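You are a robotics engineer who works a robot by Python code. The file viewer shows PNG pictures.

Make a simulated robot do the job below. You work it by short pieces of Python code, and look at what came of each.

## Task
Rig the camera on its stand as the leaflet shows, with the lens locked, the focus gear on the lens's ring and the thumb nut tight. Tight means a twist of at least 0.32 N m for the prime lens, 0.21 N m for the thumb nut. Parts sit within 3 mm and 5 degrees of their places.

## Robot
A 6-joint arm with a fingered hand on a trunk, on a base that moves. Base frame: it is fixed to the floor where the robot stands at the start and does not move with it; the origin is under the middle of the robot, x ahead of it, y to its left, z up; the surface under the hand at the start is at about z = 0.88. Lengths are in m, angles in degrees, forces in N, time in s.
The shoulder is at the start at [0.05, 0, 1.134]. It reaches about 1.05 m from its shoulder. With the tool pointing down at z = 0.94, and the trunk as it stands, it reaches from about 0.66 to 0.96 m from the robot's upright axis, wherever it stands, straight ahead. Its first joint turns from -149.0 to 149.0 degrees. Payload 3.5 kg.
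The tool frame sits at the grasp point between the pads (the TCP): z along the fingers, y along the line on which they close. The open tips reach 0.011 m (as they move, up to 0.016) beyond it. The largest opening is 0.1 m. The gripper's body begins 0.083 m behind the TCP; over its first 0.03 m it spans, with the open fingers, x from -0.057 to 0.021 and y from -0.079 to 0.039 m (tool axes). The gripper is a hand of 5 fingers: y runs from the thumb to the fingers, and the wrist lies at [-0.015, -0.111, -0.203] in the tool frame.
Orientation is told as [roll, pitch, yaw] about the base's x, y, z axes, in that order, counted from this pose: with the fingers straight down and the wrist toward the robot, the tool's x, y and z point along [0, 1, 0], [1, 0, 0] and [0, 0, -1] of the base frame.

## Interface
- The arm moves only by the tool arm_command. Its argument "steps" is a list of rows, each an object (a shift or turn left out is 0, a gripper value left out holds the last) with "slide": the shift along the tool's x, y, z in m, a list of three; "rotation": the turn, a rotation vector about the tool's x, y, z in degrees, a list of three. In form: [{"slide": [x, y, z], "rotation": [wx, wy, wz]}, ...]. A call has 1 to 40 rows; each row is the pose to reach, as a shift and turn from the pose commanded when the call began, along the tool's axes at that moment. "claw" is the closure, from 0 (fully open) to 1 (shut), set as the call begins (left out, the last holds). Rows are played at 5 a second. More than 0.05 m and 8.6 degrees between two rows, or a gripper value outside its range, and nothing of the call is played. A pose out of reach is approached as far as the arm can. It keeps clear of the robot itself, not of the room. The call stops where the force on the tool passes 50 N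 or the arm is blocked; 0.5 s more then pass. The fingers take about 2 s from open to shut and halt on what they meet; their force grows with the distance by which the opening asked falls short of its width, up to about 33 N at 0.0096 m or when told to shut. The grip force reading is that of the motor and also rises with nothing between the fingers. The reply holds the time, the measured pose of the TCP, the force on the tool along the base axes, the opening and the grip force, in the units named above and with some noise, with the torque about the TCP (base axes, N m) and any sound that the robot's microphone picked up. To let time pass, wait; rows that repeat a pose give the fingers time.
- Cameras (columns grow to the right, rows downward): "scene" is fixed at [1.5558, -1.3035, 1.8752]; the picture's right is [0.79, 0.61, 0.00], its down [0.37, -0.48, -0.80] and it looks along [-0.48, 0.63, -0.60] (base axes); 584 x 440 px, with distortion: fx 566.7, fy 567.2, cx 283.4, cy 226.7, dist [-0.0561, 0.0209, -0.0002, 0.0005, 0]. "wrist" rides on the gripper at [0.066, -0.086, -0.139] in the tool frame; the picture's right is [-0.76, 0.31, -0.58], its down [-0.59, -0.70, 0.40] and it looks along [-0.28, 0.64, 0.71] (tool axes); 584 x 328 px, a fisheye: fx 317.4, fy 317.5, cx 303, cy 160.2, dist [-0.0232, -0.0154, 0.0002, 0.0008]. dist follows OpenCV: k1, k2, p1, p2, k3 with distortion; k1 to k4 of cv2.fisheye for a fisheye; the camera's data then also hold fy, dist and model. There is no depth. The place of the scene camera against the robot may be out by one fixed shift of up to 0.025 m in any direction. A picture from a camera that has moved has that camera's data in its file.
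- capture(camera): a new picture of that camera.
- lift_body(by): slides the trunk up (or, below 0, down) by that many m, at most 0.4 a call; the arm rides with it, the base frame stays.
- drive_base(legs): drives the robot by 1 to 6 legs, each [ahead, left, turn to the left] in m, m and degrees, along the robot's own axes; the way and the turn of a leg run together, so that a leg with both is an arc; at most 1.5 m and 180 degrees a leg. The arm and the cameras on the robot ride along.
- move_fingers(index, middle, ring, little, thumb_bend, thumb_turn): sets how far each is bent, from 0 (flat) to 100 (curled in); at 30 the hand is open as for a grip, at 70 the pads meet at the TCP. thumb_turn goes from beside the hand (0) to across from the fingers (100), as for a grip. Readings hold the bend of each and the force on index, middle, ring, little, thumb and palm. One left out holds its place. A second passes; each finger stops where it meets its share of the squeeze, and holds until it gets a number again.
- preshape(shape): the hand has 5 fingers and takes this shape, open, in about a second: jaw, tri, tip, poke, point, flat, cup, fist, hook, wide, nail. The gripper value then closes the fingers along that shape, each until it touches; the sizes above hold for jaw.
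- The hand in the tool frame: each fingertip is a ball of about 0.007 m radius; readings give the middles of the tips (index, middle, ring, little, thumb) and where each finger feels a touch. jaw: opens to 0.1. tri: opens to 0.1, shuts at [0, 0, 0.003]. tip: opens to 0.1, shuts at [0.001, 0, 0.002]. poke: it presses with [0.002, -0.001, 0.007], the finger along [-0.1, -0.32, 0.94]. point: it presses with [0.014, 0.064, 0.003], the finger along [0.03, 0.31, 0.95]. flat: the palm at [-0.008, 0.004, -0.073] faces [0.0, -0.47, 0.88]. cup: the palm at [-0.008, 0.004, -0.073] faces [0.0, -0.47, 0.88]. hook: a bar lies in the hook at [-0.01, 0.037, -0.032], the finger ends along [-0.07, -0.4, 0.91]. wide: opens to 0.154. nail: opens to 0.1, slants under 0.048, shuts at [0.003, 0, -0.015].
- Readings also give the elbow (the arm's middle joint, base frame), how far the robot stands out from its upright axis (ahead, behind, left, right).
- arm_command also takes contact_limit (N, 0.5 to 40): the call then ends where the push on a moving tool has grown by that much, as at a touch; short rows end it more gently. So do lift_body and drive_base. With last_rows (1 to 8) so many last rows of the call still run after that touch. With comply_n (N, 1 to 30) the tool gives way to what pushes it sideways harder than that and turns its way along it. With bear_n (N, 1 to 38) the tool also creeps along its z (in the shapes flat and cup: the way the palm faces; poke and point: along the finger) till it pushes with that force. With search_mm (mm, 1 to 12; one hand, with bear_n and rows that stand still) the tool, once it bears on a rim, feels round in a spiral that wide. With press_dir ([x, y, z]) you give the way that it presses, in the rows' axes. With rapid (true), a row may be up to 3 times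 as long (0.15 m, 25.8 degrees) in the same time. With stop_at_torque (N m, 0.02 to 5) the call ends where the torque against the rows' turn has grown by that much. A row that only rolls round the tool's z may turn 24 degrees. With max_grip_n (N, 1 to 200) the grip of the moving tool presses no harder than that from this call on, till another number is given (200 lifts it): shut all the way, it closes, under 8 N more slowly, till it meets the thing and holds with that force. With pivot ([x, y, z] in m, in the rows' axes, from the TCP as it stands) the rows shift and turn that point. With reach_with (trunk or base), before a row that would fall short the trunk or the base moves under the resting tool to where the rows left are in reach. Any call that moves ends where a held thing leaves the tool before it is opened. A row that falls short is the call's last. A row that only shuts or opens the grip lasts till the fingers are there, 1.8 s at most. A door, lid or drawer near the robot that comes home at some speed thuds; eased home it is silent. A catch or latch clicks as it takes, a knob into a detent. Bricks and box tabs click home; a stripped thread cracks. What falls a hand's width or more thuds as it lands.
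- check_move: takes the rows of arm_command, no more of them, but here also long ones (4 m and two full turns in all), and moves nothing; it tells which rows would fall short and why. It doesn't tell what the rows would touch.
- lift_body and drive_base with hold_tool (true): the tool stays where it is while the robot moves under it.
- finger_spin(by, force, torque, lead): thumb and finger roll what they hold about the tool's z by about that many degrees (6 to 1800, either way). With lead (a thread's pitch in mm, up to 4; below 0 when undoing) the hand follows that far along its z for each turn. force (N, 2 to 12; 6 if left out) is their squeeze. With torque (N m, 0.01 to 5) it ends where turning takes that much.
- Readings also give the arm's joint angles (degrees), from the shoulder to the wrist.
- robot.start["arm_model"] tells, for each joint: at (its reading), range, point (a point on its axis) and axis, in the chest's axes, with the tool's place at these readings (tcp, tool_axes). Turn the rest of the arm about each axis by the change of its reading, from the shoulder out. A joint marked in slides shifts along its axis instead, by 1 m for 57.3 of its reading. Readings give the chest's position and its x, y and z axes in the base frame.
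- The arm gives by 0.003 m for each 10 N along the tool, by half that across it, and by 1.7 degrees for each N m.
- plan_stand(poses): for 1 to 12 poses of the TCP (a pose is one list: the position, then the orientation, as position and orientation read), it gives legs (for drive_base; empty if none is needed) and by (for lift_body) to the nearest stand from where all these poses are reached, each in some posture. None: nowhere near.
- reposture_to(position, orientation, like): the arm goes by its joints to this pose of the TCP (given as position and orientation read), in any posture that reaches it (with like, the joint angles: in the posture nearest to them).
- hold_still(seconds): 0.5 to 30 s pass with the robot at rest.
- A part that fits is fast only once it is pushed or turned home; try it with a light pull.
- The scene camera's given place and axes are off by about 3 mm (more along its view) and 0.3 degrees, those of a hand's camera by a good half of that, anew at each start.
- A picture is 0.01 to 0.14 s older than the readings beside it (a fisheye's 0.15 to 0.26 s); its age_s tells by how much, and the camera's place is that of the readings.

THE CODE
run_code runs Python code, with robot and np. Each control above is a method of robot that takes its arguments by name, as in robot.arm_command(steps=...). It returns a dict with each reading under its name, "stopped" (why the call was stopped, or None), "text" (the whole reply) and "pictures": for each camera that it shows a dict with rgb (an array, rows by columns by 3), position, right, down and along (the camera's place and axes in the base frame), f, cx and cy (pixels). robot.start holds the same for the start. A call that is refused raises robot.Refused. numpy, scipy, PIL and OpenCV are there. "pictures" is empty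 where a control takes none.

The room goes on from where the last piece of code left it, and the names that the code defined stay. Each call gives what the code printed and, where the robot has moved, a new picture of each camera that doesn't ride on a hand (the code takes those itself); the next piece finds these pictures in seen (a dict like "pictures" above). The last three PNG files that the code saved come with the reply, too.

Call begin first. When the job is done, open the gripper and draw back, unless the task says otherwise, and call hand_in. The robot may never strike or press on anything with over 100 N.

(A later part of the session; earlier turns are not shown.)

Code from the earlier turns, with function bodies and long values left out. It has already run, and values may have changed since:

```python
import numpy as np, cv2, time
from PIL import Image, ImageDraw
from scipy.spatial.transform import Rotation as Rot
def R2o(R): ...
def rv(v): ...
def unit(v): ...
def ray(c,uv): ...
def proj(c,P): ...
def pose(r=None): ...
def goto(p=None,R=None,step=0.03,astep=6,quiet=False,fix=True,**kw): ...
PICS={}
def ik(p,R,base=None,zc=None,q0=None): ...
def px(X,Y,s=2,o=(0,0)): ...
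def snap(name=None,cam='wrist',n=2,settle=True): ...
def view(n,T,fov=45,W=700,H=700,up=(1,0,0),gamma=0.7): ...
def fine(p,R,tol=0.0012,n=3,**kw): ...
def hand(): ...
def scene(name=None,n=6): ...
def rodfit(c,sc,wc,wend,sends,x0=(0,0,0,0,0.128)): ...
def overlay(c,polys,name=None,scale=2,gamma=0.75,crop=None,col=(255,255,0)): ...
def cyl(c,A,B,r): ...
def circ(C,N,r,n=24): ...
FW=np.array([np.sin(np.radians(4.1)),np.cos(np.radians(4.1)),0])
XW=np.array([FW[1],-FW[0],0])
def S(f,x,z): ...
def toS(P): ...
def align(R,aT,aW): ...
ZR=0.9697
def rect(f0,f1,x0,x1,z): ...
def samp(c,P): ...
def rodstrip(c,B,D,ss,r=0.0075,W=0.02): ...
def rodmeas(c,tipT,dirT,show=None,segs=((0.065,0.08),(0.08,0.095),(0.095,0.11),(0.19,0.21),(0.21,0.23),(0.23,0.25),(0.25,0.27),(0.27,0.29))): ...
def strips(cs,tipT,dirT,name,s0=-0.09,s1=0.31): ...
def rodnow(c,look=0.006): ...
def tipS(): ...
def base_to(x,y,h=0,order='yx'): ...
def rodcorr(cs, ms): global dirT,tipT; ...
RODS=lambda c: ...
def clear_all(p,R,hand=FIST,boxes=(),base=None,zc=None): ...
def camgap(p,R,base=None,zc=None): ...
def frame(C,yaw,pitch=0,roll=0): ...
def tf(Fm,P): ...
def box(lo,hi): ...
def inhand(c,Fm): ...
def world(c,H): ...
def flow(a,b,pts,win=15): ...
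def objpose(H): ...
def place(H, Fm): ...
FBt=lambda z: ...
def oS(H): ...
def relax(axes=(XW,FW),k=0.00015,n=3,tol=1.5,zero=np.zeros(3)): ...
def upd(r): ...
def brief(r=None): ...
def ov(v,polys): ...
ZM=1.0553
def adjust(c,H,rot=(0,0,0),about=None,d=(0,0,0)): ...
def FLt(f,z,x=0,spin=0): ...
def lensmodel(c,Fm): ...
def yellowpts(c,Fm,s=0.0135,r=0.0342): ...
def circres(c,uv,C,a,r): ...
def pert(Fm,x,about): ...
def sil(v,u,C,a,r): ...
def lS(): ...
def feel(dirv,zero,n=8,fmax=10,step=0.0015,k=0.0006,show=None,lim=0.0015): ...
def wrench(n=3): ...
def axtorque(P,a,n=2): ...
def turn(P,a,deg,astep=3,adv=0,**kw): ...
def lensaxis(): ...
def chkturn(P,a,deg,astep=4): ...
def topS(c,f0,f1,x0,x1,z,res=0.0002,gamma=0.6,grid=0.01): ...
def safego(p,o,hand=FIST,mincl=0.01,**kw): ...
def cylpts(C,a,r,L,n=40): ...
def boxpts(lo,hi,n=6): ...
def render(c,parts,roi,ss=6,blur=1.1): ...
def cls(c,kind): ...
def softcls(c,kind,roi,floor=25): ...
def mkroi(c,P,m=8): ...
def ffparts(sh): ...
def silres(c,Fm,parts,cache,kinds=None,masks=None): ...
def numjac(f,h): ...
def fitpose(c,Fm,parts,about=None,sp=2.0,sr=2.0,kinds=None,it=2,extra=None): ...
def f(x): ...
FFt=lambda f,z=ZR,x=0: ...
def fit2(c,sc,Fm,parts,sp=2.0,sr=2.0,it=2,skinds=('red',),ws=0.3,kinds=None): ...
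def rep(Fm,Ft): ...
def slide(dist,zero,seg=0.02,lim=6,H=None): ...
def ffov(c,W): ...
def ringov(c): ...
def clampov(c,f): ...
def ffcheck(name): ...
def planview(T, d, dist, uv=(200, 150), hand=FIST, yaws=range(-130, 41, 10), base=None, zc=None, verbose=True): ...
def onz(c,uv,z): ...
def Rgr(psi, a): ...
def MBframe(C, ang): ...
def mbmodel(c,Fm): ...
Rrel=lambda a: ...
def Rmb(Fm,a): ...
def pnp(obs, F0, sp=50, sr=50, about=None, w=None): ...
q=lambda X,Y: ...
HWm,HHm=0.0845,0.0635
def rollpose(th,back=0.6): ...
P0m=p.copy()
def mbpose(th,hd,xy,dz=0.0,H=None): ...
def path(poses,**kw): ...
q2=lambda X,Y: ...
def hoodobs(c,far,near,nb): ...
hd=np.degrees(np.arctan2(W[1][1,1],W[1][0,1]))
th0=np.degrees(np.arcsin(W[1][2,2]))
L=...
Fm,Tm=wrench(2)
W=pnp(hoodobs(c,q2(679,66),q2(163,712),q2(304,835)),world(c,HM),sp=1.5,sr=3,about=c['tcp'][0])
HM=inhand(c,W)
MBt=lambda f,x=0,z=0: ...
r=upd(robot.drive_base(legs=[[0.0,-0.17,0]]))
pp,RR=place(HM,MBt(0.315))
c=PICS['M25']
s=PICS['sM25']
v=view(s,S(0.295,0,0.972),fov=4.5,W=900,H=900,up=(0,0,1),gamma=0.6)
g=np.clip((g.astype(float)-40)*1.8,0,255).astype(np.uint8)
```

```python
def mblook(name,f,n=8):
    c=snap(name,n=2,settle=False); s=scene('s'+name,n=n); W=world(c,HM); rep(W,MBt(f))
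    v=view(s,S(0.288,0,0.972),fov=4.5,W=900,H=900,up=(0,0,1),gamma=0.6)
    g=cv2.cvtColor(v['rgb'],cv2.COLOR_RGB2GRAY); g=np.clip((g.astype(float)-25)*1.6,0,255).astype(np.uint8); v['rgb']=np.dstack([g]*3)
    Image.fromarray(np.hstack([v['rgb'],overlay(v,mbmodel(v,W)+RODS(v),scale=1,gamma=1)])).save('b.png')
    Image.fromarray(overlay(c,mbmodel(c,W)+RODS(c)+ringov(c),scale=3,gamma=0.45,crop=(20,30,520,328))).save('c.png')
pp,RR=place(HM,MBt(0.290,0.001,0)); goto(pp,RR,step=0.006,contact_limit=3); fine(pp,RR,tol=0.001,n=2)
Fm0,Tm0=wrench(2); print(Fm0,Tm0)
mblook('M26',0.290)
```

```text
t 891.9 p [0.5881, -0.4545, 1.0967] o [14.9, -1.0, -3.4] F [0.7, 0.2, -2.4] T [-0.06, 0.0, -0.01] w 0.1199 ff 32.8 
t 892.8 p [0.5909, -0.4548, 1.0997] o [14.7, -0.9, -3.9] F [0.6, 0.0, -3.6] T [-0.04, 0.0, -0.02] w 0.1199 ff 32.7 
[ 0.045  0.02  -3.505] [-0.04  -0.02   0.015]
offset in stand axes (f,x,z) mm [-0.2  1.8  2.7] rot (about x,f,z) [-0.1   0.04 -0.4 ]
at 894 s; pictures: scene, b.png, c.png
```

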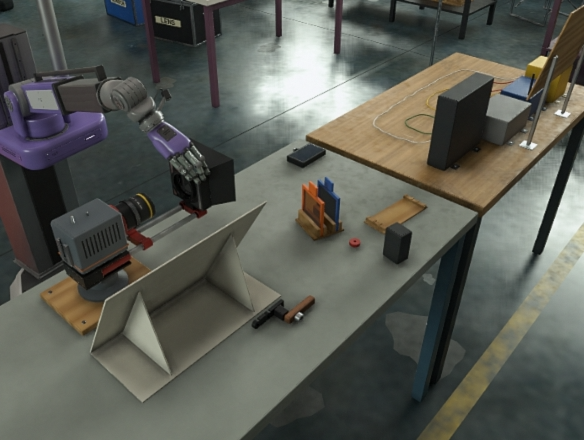

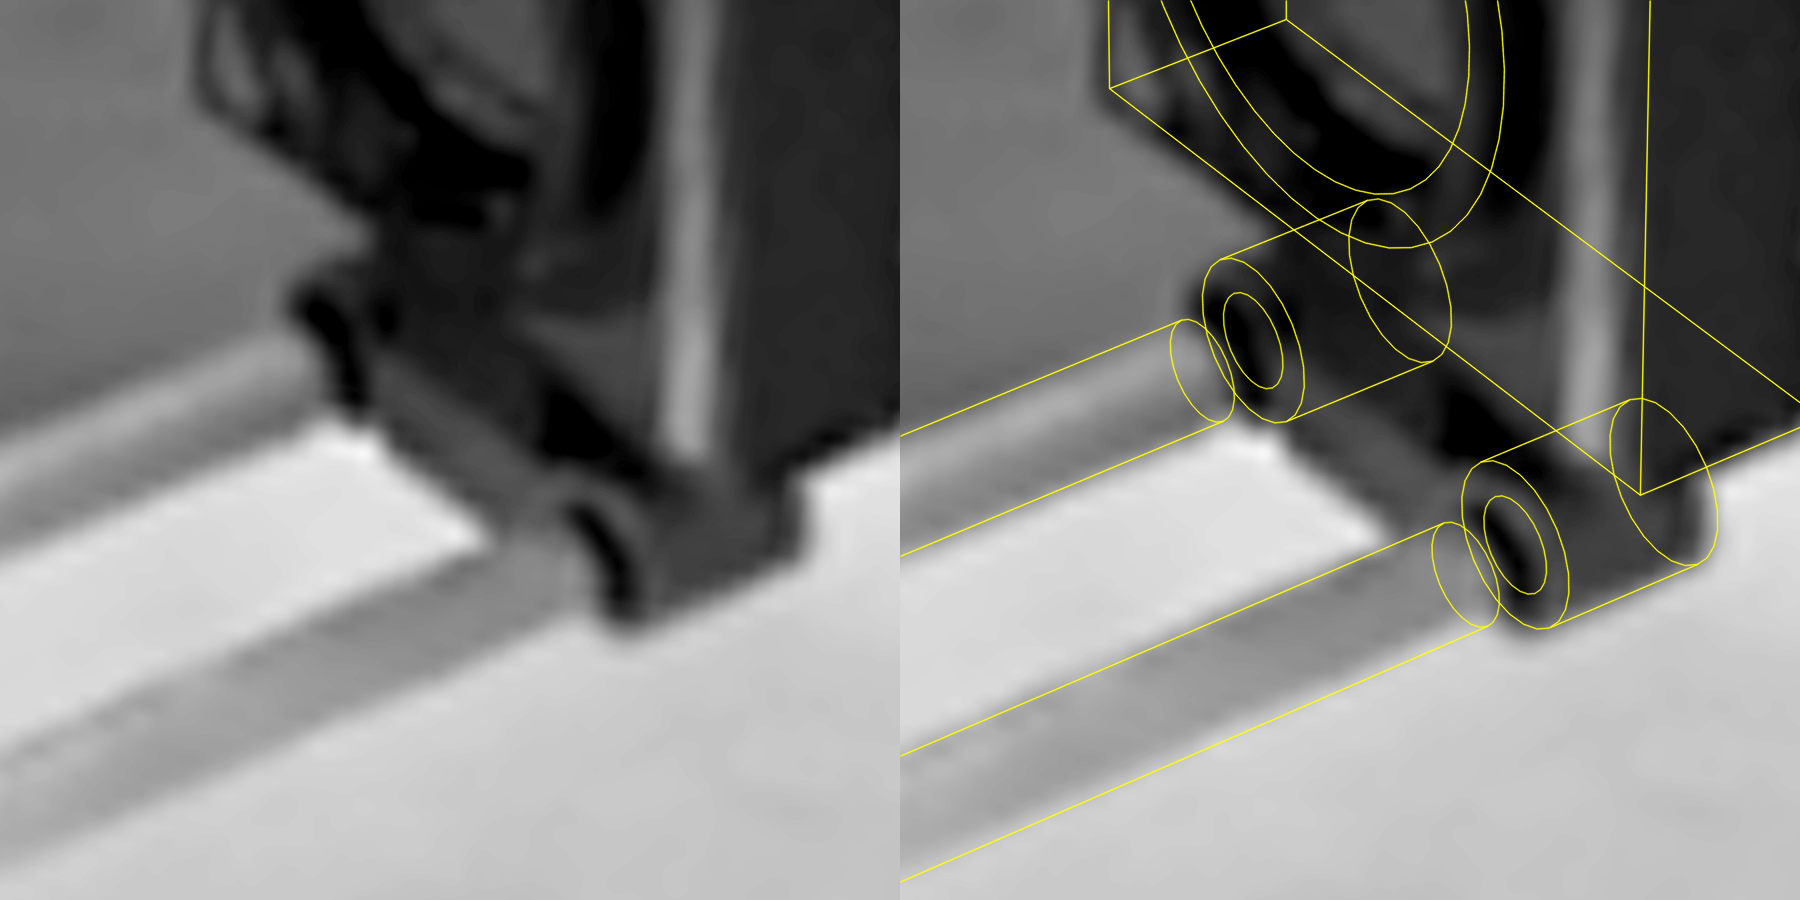

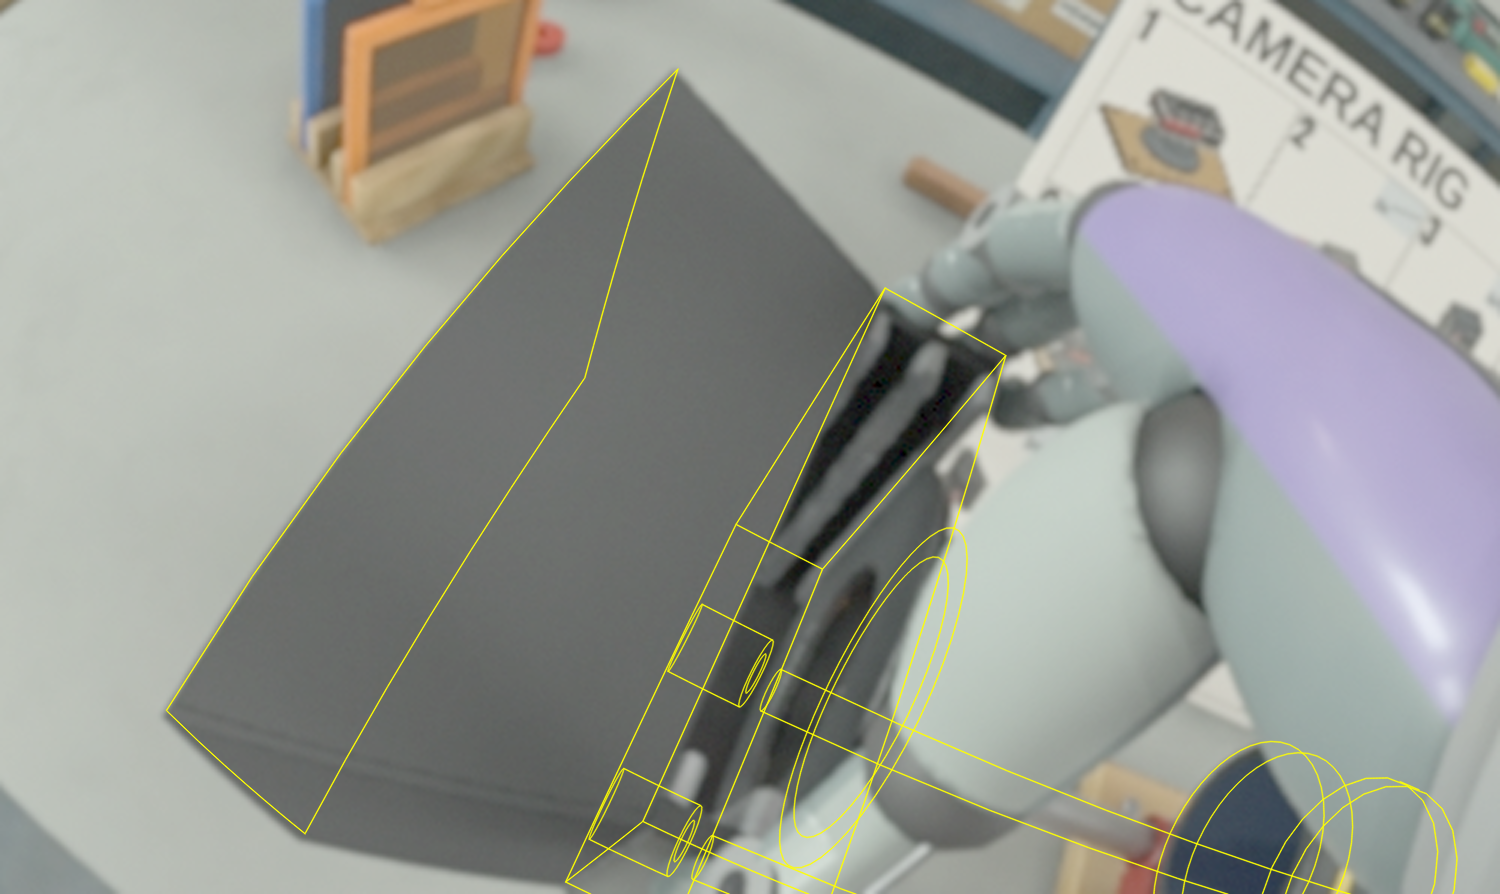

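```python
def mbstep(f,x=0.0005,z=0.0003,lim=2.5):
    pp,RR=place(HM,MBt(f,x,z)); r=goto(pp,RR,step=0.003,contact_limit=lim,quiet=True); st=r['stopped']
    r=upd(robot.hold_still(seconds=0.5)); W=objpose(HM); E=toS(tf(W,[0,0.0025,-0.0856]))
    dF=np.array(r['mean force'])-Fm0; dT=np.array(r['torque'])-Tm0
    print('eye f,x,z',(E-[0,0,ZR]).round(4),'dF(f,x,z)',np.array([dF@FW,dF@XW,dF[2]]).round(2),'dT(x,f,z)',np.array([dT@XW,dT@FW,dT[2]]).round(2),'STOP' if st else '')
    return dF,dT,st
for f in (0.287,0.2845,0.282,0.2795,0.277):
    dF,dT,st=mbstep(f)
    if st or dF@FW>0.9: break
mblook('M27',f)
```

```text
eye f,x,z [ 0.2894 -0.0005 -0.001 ] dF(f,x,z) [ 0.29 -0.53  0.  ] dT(x,f,z) [-0.    0.03 -0.02] 
eye f,x,z [0.2877 0.0007 0.0014] dF(f,x,z) [ 0.08 -0.26  0.46] dT(x,f,z) [-0.02 -0.01  0.02] 
eye f,x,z [0.2842 0.0026 0.0002] dF(f,x,z) [ 0.51 -0.12  0.3 ] dT(x,f,z) [ 0.05 -0.01  0.01] 
eye f,x,z [ 0.2813 -0.0011 -0.001 ] dF(f,x,z) [0.95 0.12 0.09] dT(x,f,z) [ 0.1 -0.  -0. ] 
offset in stand axes (f,x,z) mm [-0.6 -0.8 -0.8] rot (about x,f,z) [-0.32  0.11 -0.4 ]
at 899 s; pictures: scene, b.png, c.png
```

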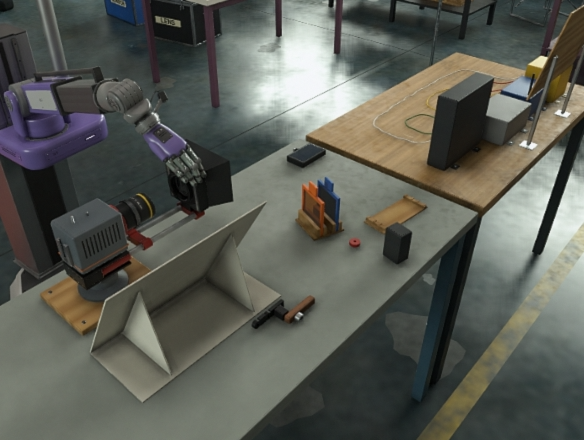

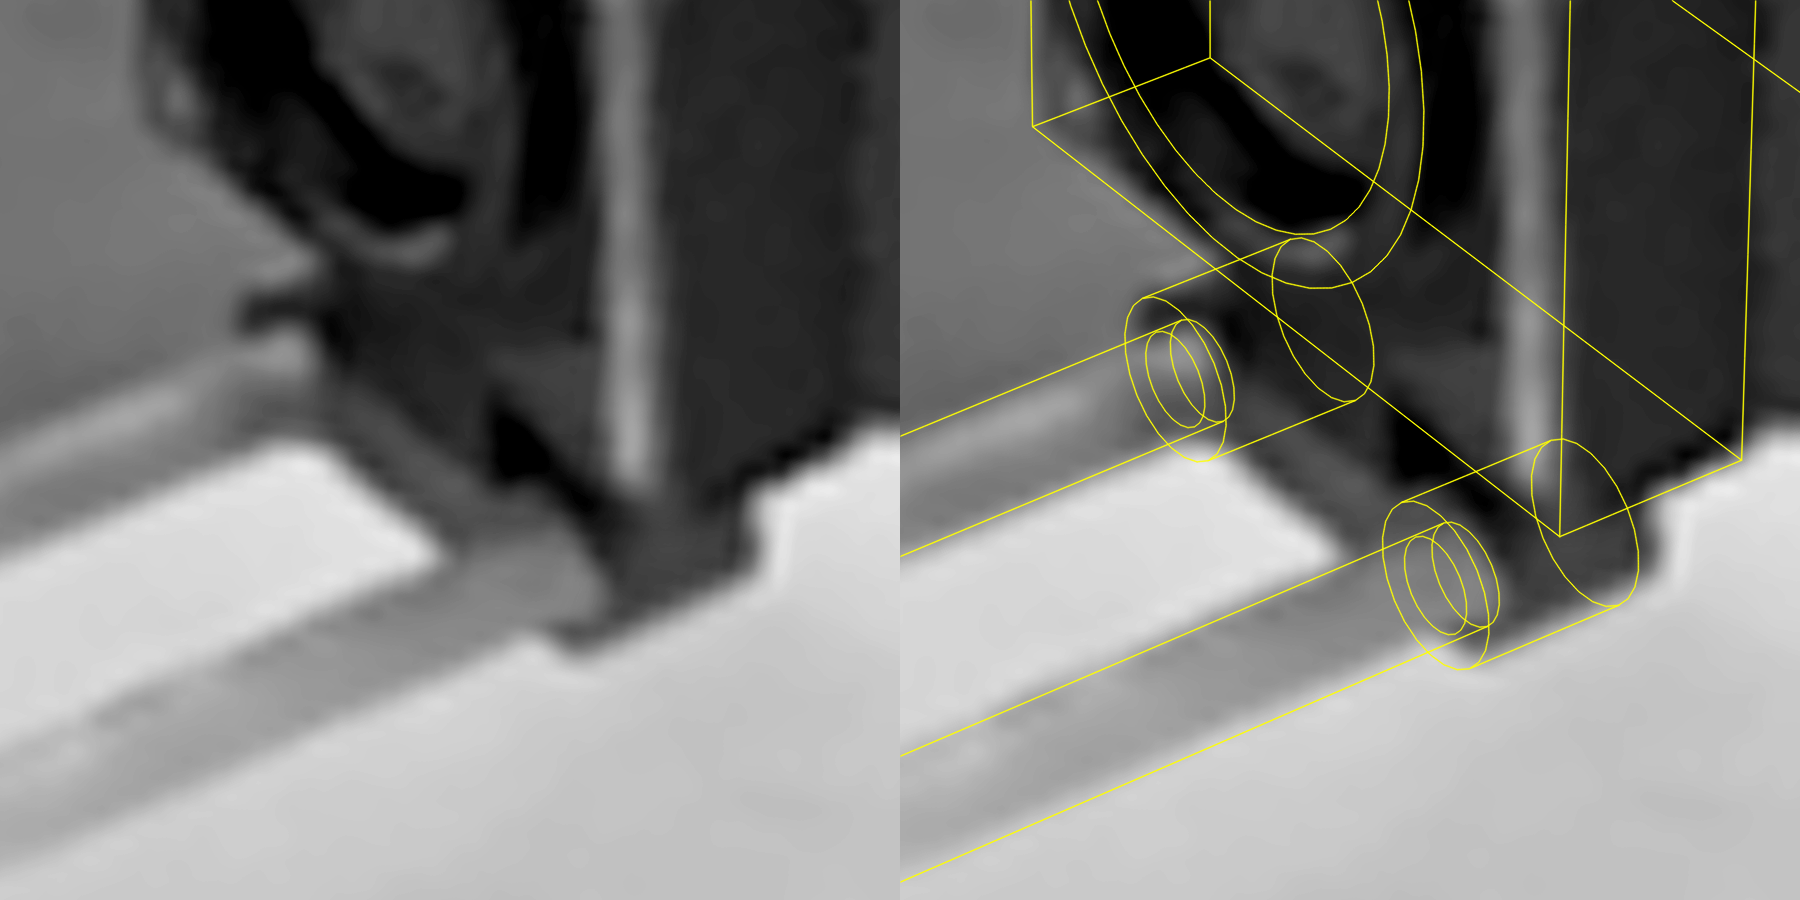

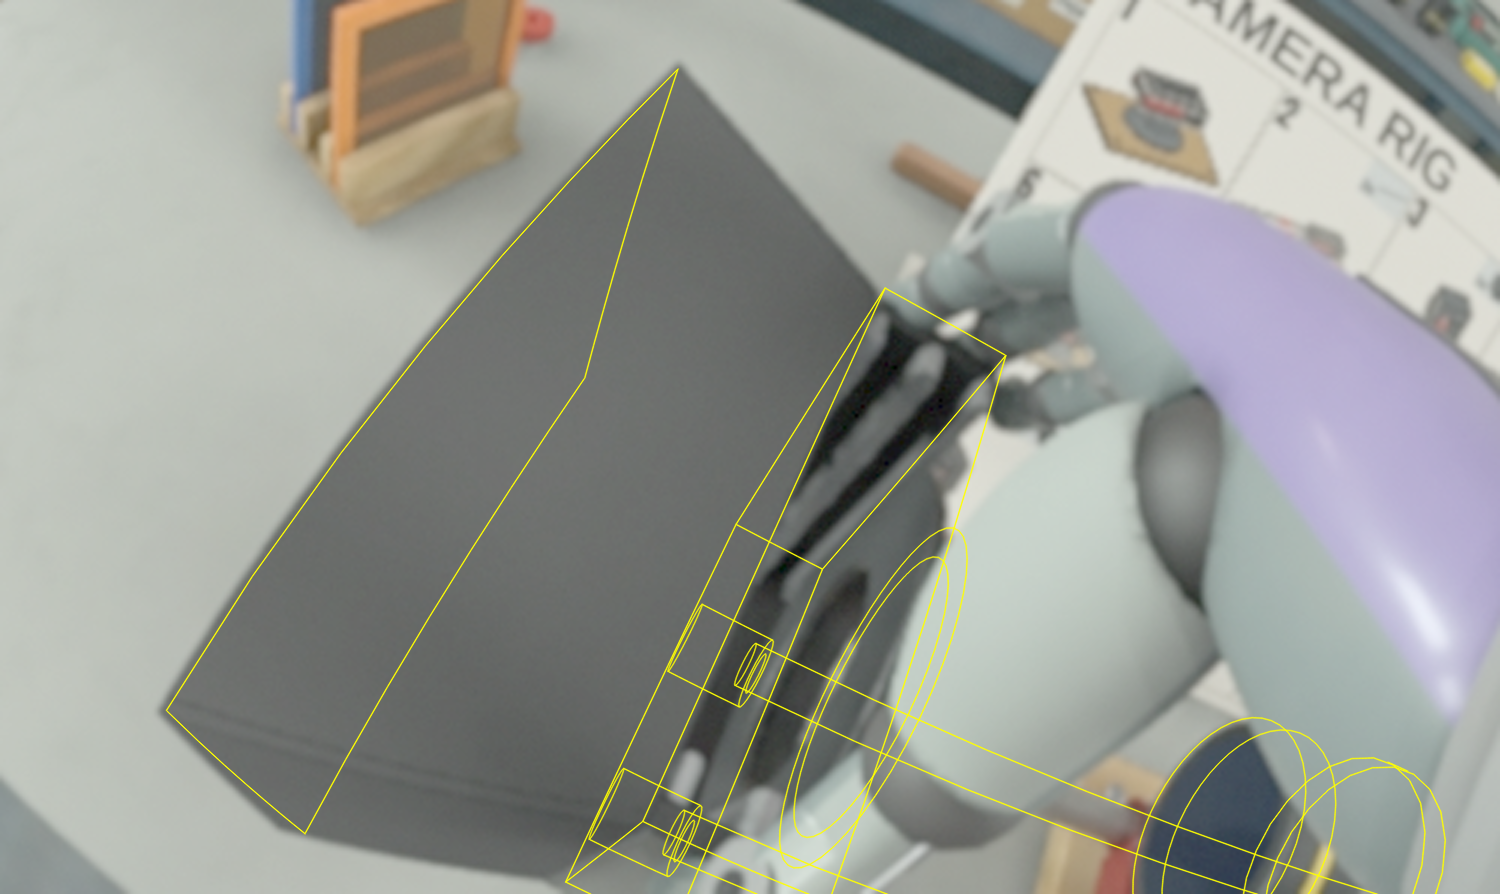

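```python
for x,z in [(0.0005,0.002),(0.0005,-0.002)]:
    dF,dT,st=mbstep(0.280,x,z,lim=4)
hand()
mblook('M28',0.280)
```

```text
eye f,x,z [ 0.2836 -0.0002  0.0013] dF(f,x,z) [0.67 0.06 0.02] dT(x,f,z) [ 0.04  0.01 -0.04] 
eye f,x,z [ 0.2821  0.001  -0.0011] dF(f,x,z) [ 0.48 -0.16  0.06] dT(x,f,z) [ 0.02 -0.03  0.01] 
bend [25.0, 26.0, 26.0, 22.0, 0.0, 100.0] ff [17.8, 12.9, 0.0, 0.1, 31.5, 0.0] tips [[0.0063, 0.0656, -0.0074], [-0.0105, 0.065, -0.0003], [-0.0277, 0.0636, -0.0029], [-0.0442, 0.0607, -0.0252], [0.0, -0.0645, -0.0019]] {'touch': [[0.0051, 0.0599, -0.01], [-0.0111, 0.0601, -0.0089], None, None, [-0.0004, -0.0619, -0.0105]]}
offset in stand axes (f,x,z) mm [ 0.3  0.8 -0.8] rot (about x,f,z) [ 0.05 -0.08  0.13]
at 902 s; pictures: scene, b.png, c.png
```

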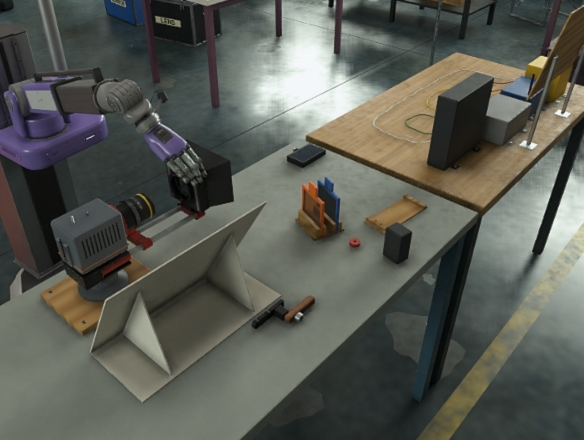

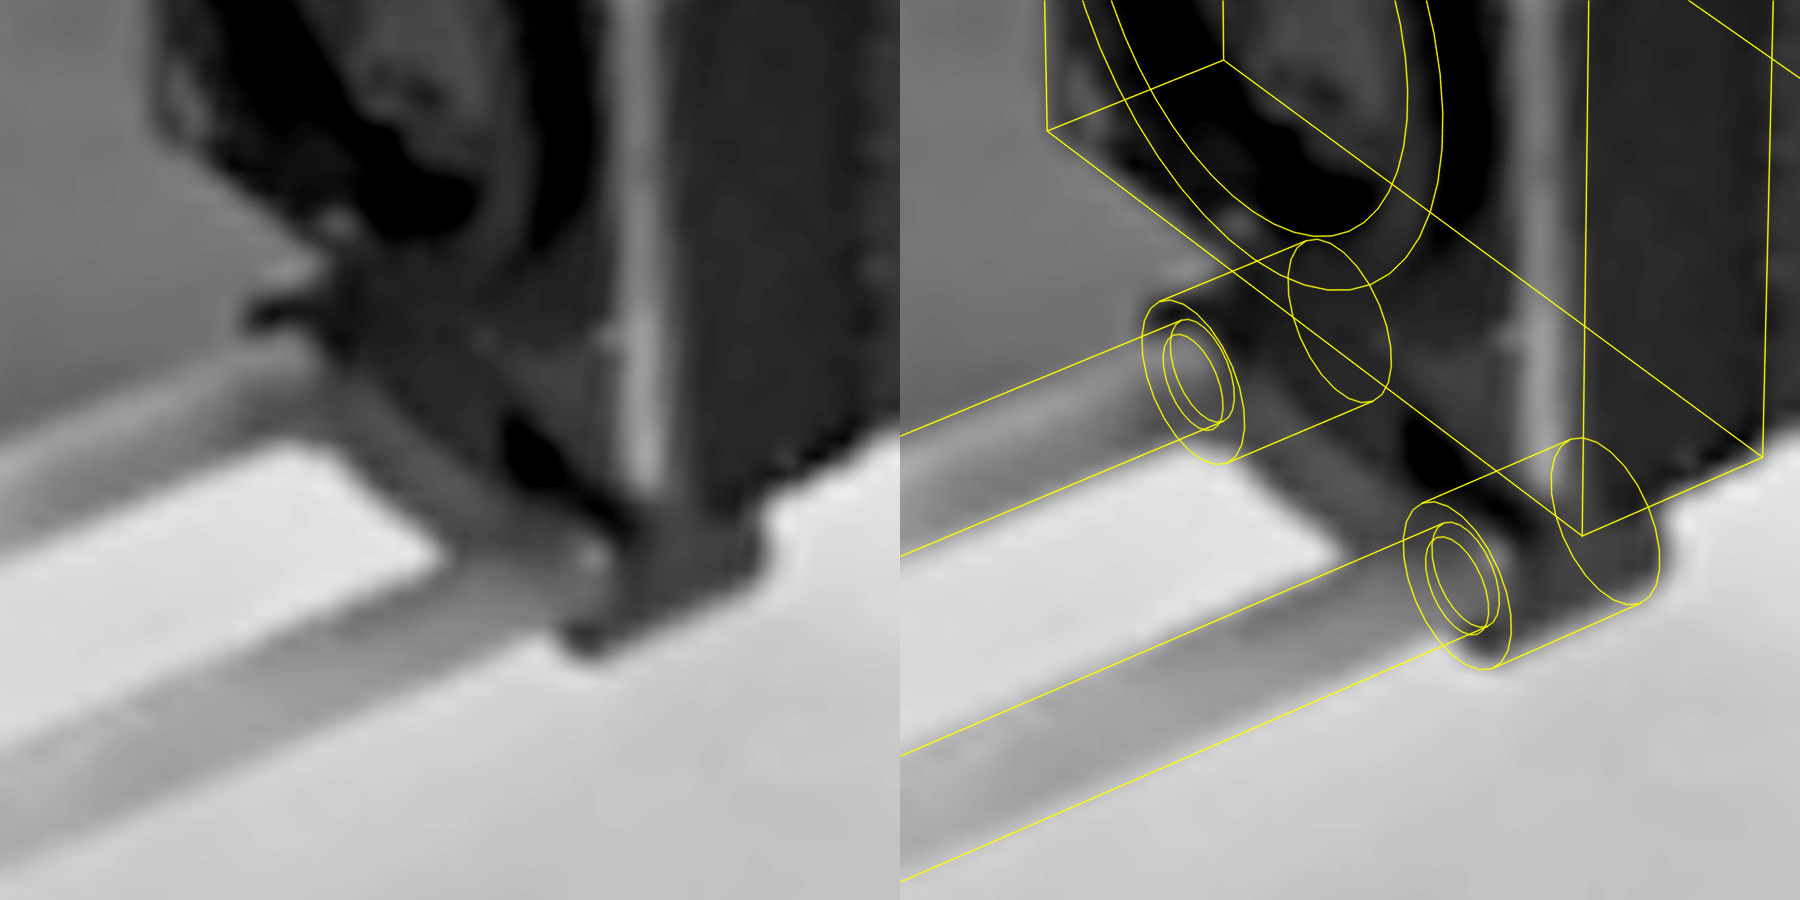

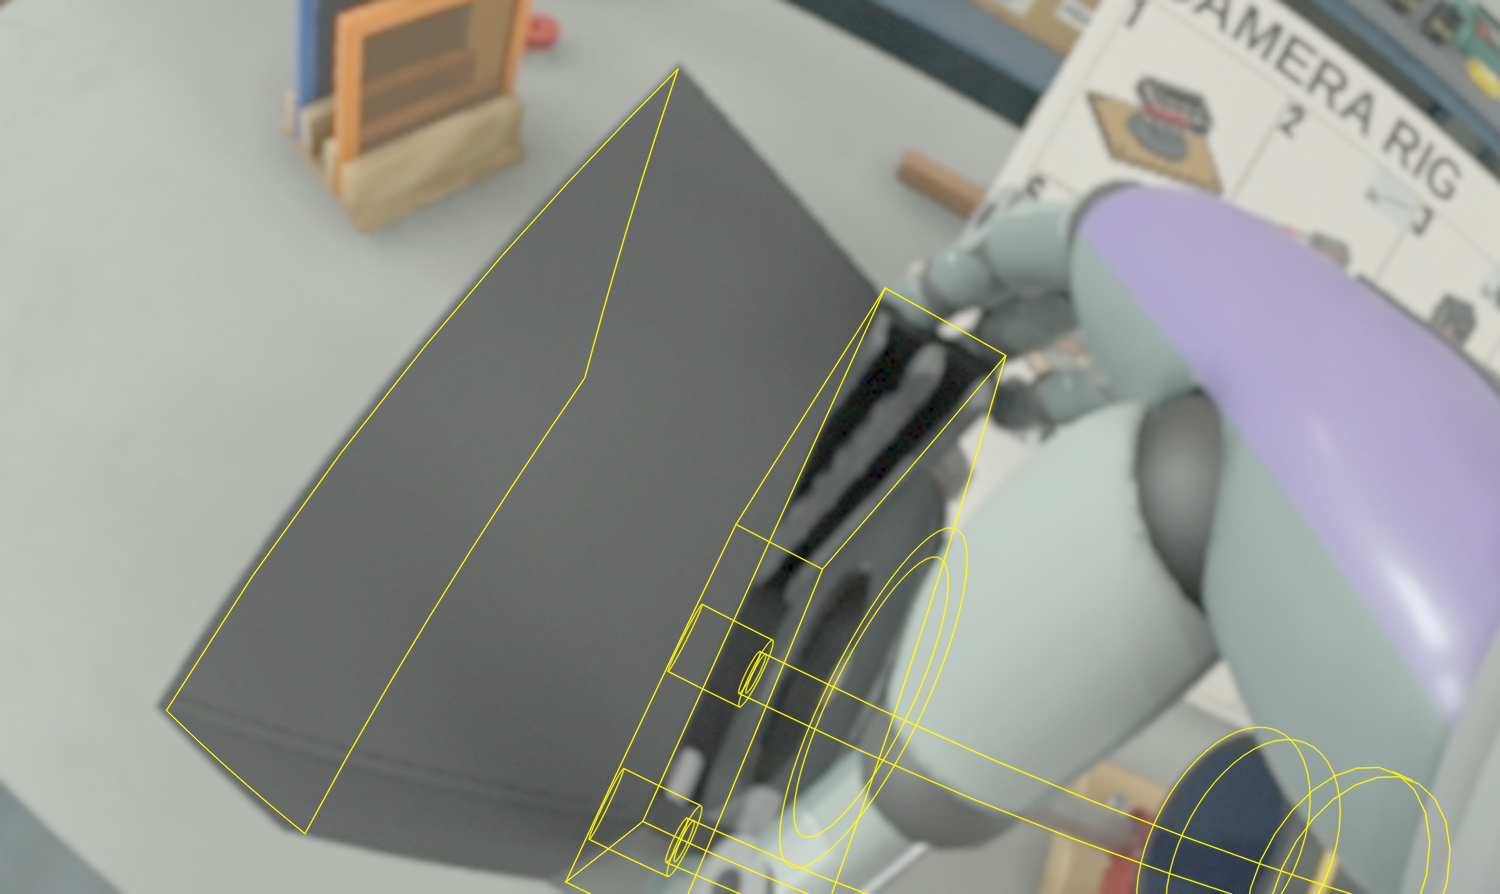

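```python
def spiral(f,x0,z0,r0,r1,turns,n=36,lim=2.5,H=None,df=0):
    L=[]
    for i in range(n):
        t=(i+1)/n; a=2*np.pi*turns*t; r=r0+(r1-r0)*t
        L.append(place(HM,MBt(f+df*t,x0+r*np.cos(a),z0+r*np.sin(a))))
    r=path(L,contact_limit=lim); st=r['stopped']
    r=upd(robot.hold_still(seconds=0.5)); W=objpose(HM); E=toS(tf(W,[0,0.0025,-0.0856]))
    dF=np.array(r['mean force'])-Fm0; dT=np.array(r['torque'])-Tm0
    print('eye f,x,z',(E-[0,0,ZR]).round(4),'dF(f,x,z)',np.array([dF@FW,dF@XW,dF[2]]).round(2),'dT(x,f,z)',np.array([dT@XW,dT@FW,dT[2]]).round(2),st)
spiral(0.278,0.0002,0.0003,0.0008,0.0028,2.5,n=28)
hand(); mblook('M29',0.278)
```

```text
t 907.5 p [0.5867, -0.4661, 1.0995] o [14.9, -0.6, -3.4] F [0.3, 0.7, -3.6] T [0.03, -0.01, -0.04] w 0.1193 ff 32.7 
eye f,x,z [ 0.2807 -0.0019  0.0023] dF(f,x,z) [ 0.94 -0.19 -0.08] dT(x,f,z) [ 0.06 -0.04 -0.1 ] None
bend [25.0, 26.0, 26.0, 22.0, 0.0, 100.0] ff [18.2, 12.5, 0.0, 0.0, 30.8, 0.0] tips [[0.0066, 0.0642, -0.0068], [-0.0102, 0.0648, -0.0017], [-0.0277, 0.0636, -0.0029], [-0.0442, 0.0607, -0.0252], [0.0, -0.0645, -0.0019]] {'touch': [[0.0073, 0.0603, -0.0094], [-0.0098, 0.06, -0.0089], None, None, [0.0, -0.062, -0.0091]]}
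offset in stand axes (f,x,z) mm [-0.6 -1.4  2.3] rot (about x,f,z) [0.13 0.36 0.07]
at 908 s; pictures: scene, b.png, c.png
```

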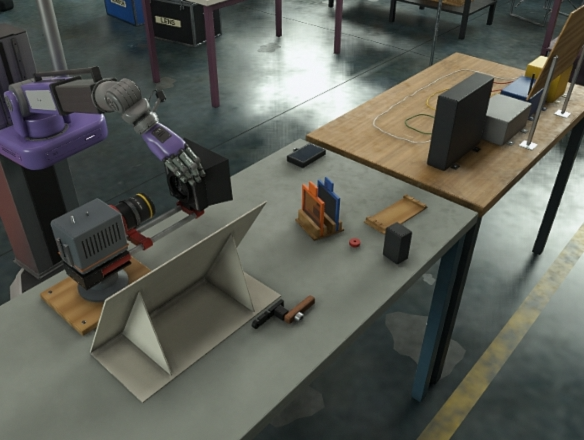

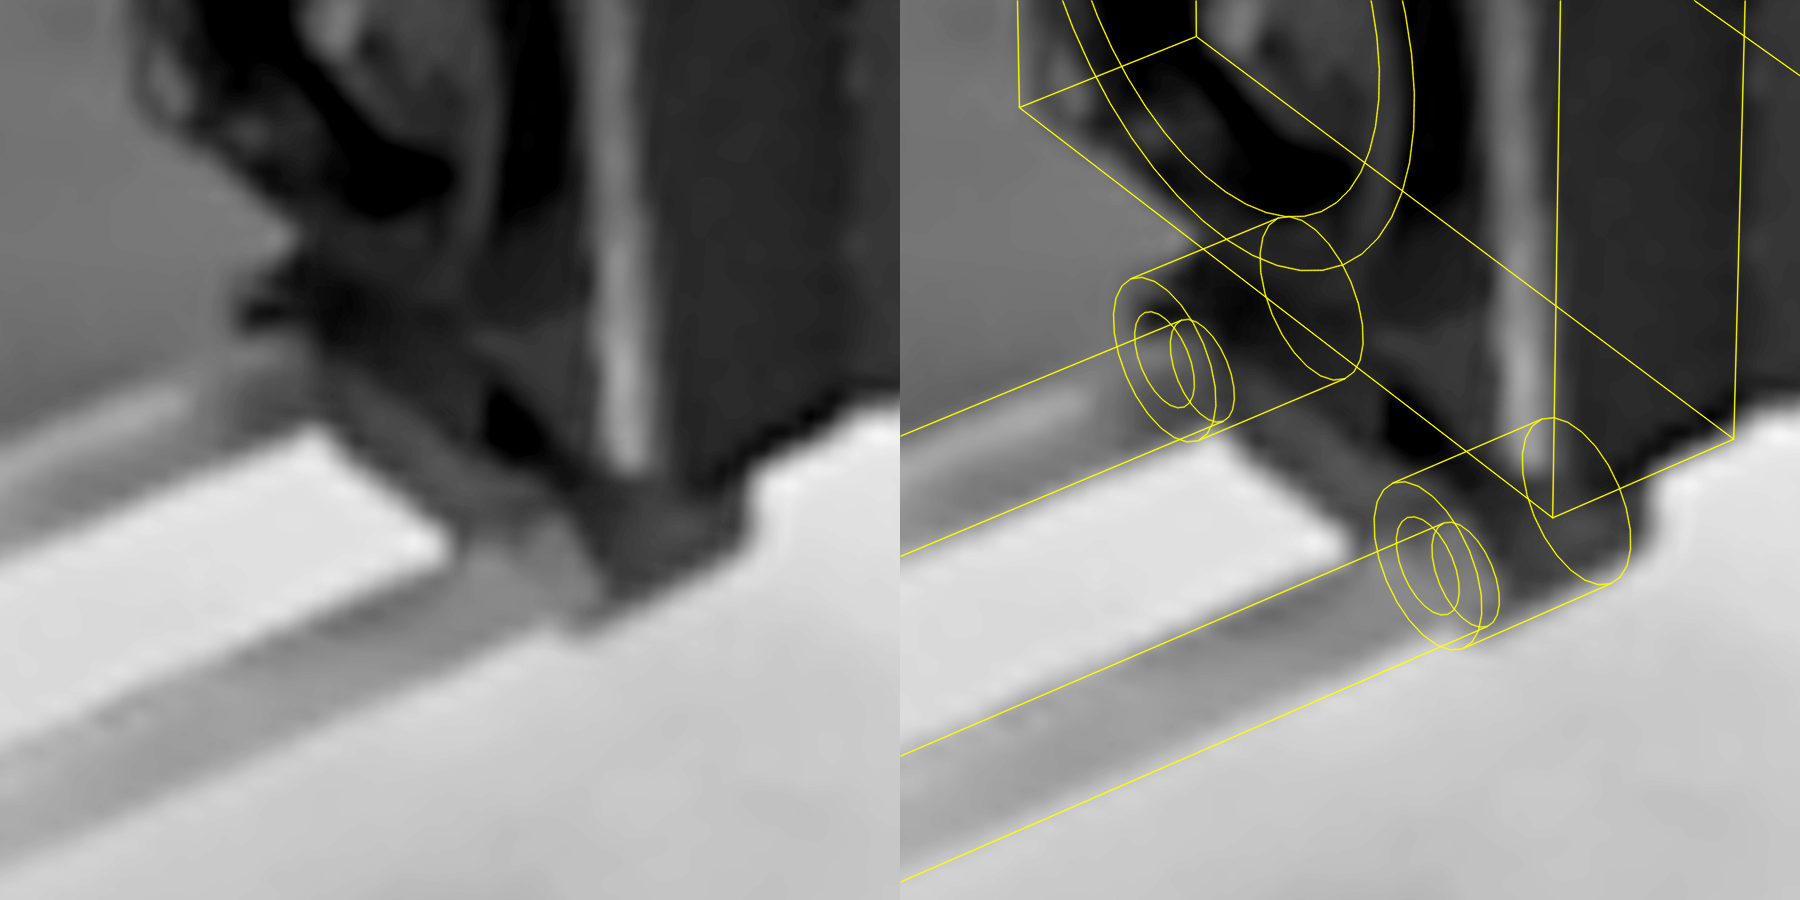

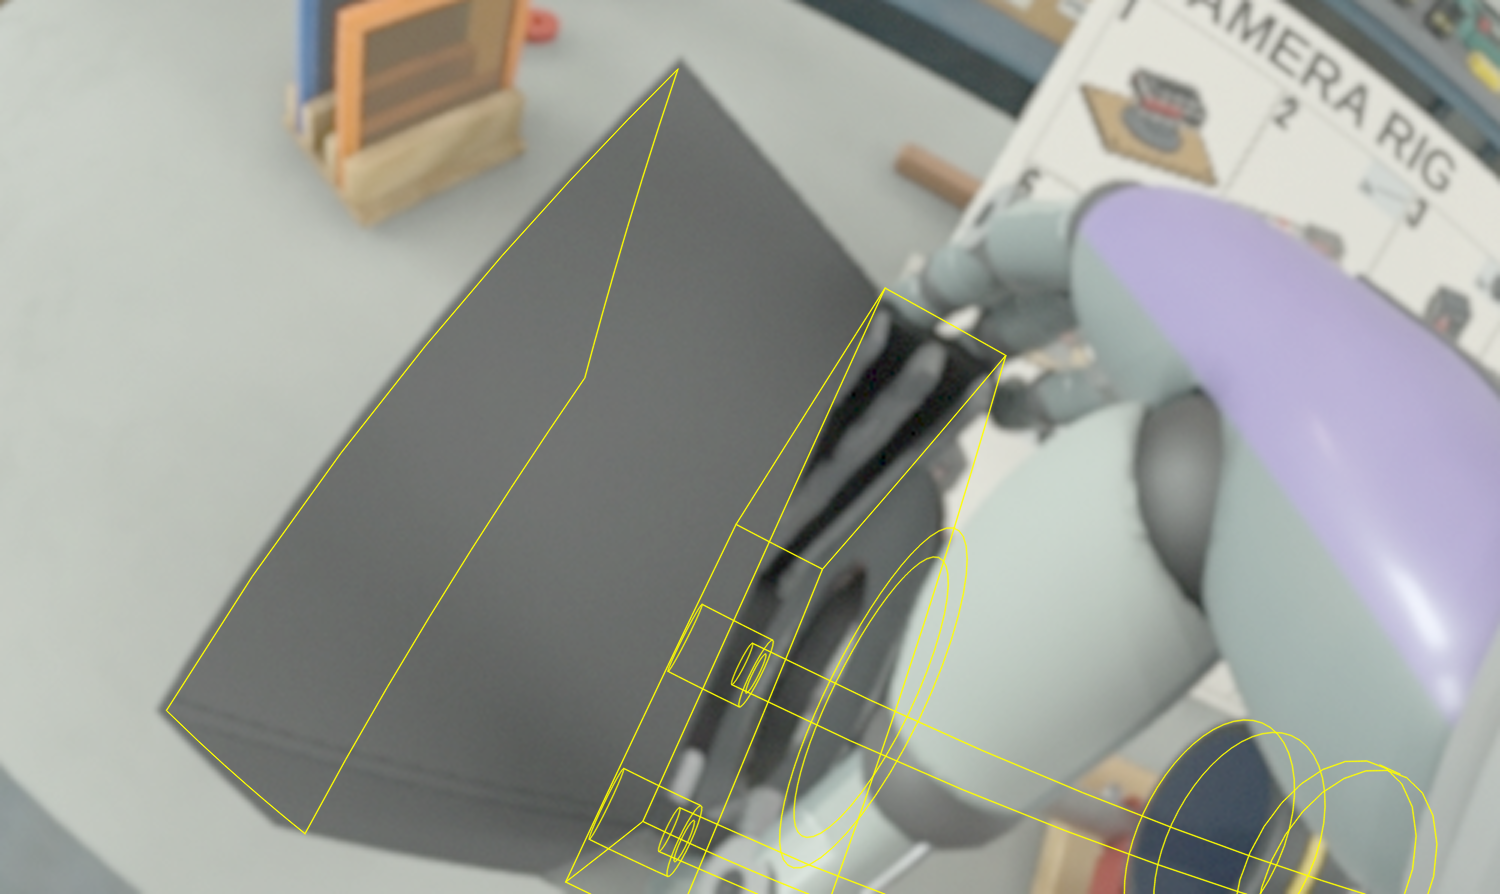

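```python
from scipy.ndimage import map_coordinates, gaussian_filter
def edgeline(c,A,B,pol=1,t0=0.08,t1=0.92,n=24,w=9):
    # plane normal of the image edge near segment A-B; pol=+1: brighter to the left of A->B in the image
    g=gaussian_filter(c['rgb'].astype(float).mean(2),0.6); ts=np.linspace(t0,t1,n); P=A+np.outer(ts,B-A); u=proj(c,P); u2=proj(c,P+(B-A)*0.002)
    d=u2-u; d/=np.linalg.norm(d,axis=1)[:,None]; nr=np.c_[d[:,1],-d[:,0]]; rays=[]; ss=np.arange(-w,w+.01,0.25)
    for a,b in zip(u,nr):
        pts=a+np.outer(ss,b)
        if pts[:,0].min()<0 or pts[:,1].min()<0 or pts[:,0].max()>g.shape[1]-1 or pts[:,1].max()>g.shape[0]-1:
            ok=(pts[:,0]>=0)&(pts[:,1]>=0)&(pts[:,0]<=g.shape[1]-1)&(pts[:,1]<=g.shape[0]-1)
            if ok.sum()<20: continue
        pr=map_coordinates(g,[pts[:,1],pts[:,0]],order=3,mode='nearest'); gr=np.gradient(pr); gr=np.abs(gr) if pol==0 else gr*pol; k=np.argmax(gr)
        if 3<k<len(ss)-4:
            ww=np.clip(gr[k-4:k+5]-gr[k]*0.6,0,None); rays.append(ray(c,a+b*(ww@ss[k-4:k+5]/ww.sum())))
    rays=np.array(rays)
    for it in range(3):
        nrm=np.linalg.svd(rays)[2][-1]; e=np.abs(rays@nrm); rays=rays[e<max(2.5*np.median(e),0.0008)]
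    return nrm
def hoodfit(c,H):
    W=world(c,H); T=lambda *p:tf(W,np.array(p))
    for it in range(2):
        fa,ne,nb=T(HWm,0.095,HHm),T(-HWm,0.095,HHm),T(-HWm,0.095,-HHm); jf=T(0.060,0.030,0.050); jb=T(-0.060,0.030,-0.050)
        l1=edgeline(c,fa,ne,0,0.45,0.95); l1b=edgeline(c,fa,ne,0,0.02,0.3); l2=edgeline(c,fa,jf,0,0.05,0.8); l3=edgeline(c,ne,nb,0); l4=edgeline(c,nb,jb,0,0.08,0.8)
        def X(a,b): d=unit(np.cross(a,b)); d*=np.sign(d@c['along']); return proj(c,[c['position']+d*0.2])[0]
        uv=[X(l1b,l2),X(l1,l3),X(l3,l4)]
        import io,contextlib
        with contextlib.redirect_stdout(io.StringIO()): W=pnp(hoodobs(c,*uv),W,sp=1.5,sr=4,about=c['tcp'][0])
    print('corners',np.round(uv,1).tolist(),'tcp in box',(W[1].T@(c['tcp'][0]-W[0])).round(4),'rot',Rot.from_matrix(Rmb(W,0).T@c['tcp'][1]).as_rotvec(degrees=True).round(2))
    return inhand(c,W)
for n in ['M24','M25','M26','M27','M28','M29']: 
    H_=hoodfit(PICS[n],HM); W=world(PICS[n],H_); print('   ',n,(toS(tf(W,[0,0.0025,-0.0856]))-[0,0,ZR]).round(4),(rv([0,0,4.1])@Rot.from_matrix(W[1]@MBt(0)[1].T).as_rotvec(degrees=True)).round(2))
EYE=np.array([0,0.0025,-0.0856])
def MBe(f,x,z,tilt,roll=0):
    R=rv(XW*tilt)@rv(FW*roll)@MBt(0)[1]; return (S(f,x,ZR+z)-R@EYE,R)
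pp,RR=place(HM,MBe(0.297,0,0.003,0)); goto(pp,RR,step=0.005)
path([place(HM,MBe(0.297,0,0.003,t)) for t in np.linspace(2,11,6)])
c=snap('M30',n=2); HM=hoodfit(c,HM); W=world(c,HM); rep((tf(W,EYE),W[1]),frame(S(0.297,0,ZR+0.003),-4.1)); hand()
```

```text
corners [[245.8, 51.2], [73.5, 266.6], [118.0, 307.8]] tcp in box [0.0007 0.0165 0.0419] rot [-1.42 13.77 -0.55]
    M24 [ 0.5598 -0.0428 -0.0693] [1.33 1.52 0.07]
corners [[245.4, 52.6], [73.4, 267.1], [118.7, 309.0]] tcp in box [0.0011 0.0166 0.0422] rot [-1.58 14.2  -0.67]
    M25 [ 0.318  -0.0003 -0.0005] [0.36 0.32 0.19]
corners [[244.5, 52.7], [73.5, 268.4], [118.8, 309.5]] tcp in box [0.0011 0.0165 0.0424] rot [-1.56 14.22 -0.42]
    M26 [ 0.2937 -0.      0.0019] [ 0.47  0.69 -0.02]
corners [[245.7, 50.1], [71.7, 266.8], [113.0, 306.5]] tcp in box [0.0014 0.0159 0.0425] rot [-1.81 12.08 -0.49]
    M27 [ 0.2878 -0.0036 -0.002 ] [ 2.38  1.03 -0.05]
corners [[246.2, 50.9], [71.4, 265.0], [113.9, 306.3]] tcp in box [0.0013 0.0159 0.0425] rot [-1.76 12.66 -0.88]
    M28 [ 0.2884 -0.0018 -0.0019] [2.17 0.84 0.09]
corners [[246.4, 48.6], [71.5, 266.4], [111.1, 304.7]] tcp in box [0.0012 0.0157 0.0424] rot [-1.67 11.23 -0.44]
    M29 [ 0.289  -0.0041  0.0011] [3.69 1.15 0.46]
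t 909.3 p [0.5879, -0.4481, 1.0979] o [14.6, -0.7, -3.4] F [0.4, -0.5, -3.9] T [-0.05, 0.01, 0.02] w 0.1193 ff 33.1 
t 910.8 p [0.5864, -0.4782, 1.1013] o [25.6, -1.3, -3.9] F [-0.2, -0.3, -3.0] T [-0.08, 0.01, -0.02] w 0.1193 ff 33.0 
corners [[244.1, 54.4], [73.6, 267.6], [119.9, 310.6]] tcp in box [0.0012 0.0165 0.0428] rot [-1.82 14.87 -0.64]
offset in stand axes (f,x,z) mm [-4.4 -2.1  0.1] rot (about x,f,z) [10.77  0.58  0.08]
bend [25.0, 26.0, 26.0, 22.0, 0.0, 100.0] ff [17.8, 12.7, 0.0, 0.0, 30.8, 0.1] tips [[0.0049, 0.065, -0.0068], [-0.0109, 0.0653, -0.0022], [-0.0277, 0.0636, -0.0029], [-0.0442, 0.0607, -0.0252], [-0.0001, -0.0646, -0.0024]] {'touch': [[0.0062, 0.0597, -0.0091], [-0.0117, 0.0601, -0.0094], None, None, [-0.0006, -0.0619, -0.0091]]}
at 911 s; pictures: scene
```

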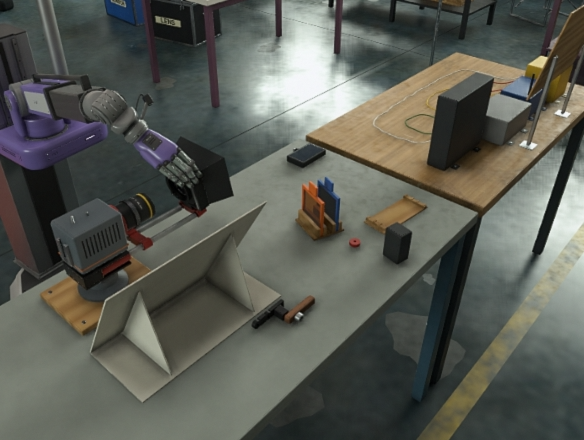

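```python
def eyerep(tag=''):
    r=upd(robot.hold_still(seconds=0.5)); c=snap('Mx',n=1,settle=False)
    import io,contextlib
    with contextlib.redirect_stdout(io.StringIO()): H_=hoodfit(c,HM)
    W=world(c,H_); E=(toS(tf(W,EYE))-[0,0,ZR]); E0=toS(tf(world(c,HM),EYE))-[0,0,ZR]
    dF=np.array(r['mean force'])-Fm0; dT=np.array(r['torque'])-Tm0
    print(tag,'eye seen',(E*1000).round(1),'unloaded',(E0*1000).round(1),'rot',(rv([0,0,4.1])@Rot.from_matrix(W[1]@MBt(0)[1].T).as_rotvec(degrees=True)).round(1),'dF(f,x,z)',np.array([dF@FW,dF@XW,dF[2]]).round(2),'dT(x,f,z)',np.array([dT@XW,dT@FW,dT[2]]).round(2))
    return dF,dT,E
def eyego(f,x,z,tilt,roll=0,lim=3,step=0.003):
    pp,RR=place(HM,MBe(f,x,z,tilt,roll)); r=goto(pp,RR,step=step,astep=2,contact_limit=lim,quiet=True); return eyerep('STOP' if r['stopped'] else '')
eyego(0.291,0,0.0025,11); Fm0,Tm0=wrench(1)
for f in (0.286,0.282,0.278):
    dF,dT,E=eyego(f,0,0.0025,11)
    if dF@FW>1.1: break
mblook('M31',f)
```

```text
eye seen [292.6   0.9   3.9] unloaded [293.3   0.6   4.1] rot [10.7  0.2  0.5] dF(f,x,z) [ 0.26  0.07 -0.1 ] dT(x,f,z) [-0.01  0.02 -0.02]
 eye seen [285.6  -0.4   3.2] unloaded [286.3  -0.4   3.3] rot [10.9 -0.1 -0.3] dF(f,x,z) [-0.15 -0.2  -0.09] dT(x,f,z) [-0.06 -0.01 -0.04]
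 eye seen [284.    1.8   3.1] unloaded [281.9   1.8   2.7] rot [12.3  0.3  0. ] dF(f,x,z) [0.24 0.   0.07] dT(x,f,z) [ 0.01  0.01 -0.02]
 eye seen [286.1  -0.1   4. ] unloaded [279.1  -0.5   3. ] rot [14.1 -0.4  0.1] dF(f,x,z) [ 0.77  0.67 -0.04] dT(x,f,z) [ 0.06 -0.07 -0.07]
offset in stand axes (f,x,z) mm [-17.8  -0.9   0.9] rot (about x,f,z) [11.1  -0.27  0.15]
at 917 s; pictures: scene, b.png, c.png
```

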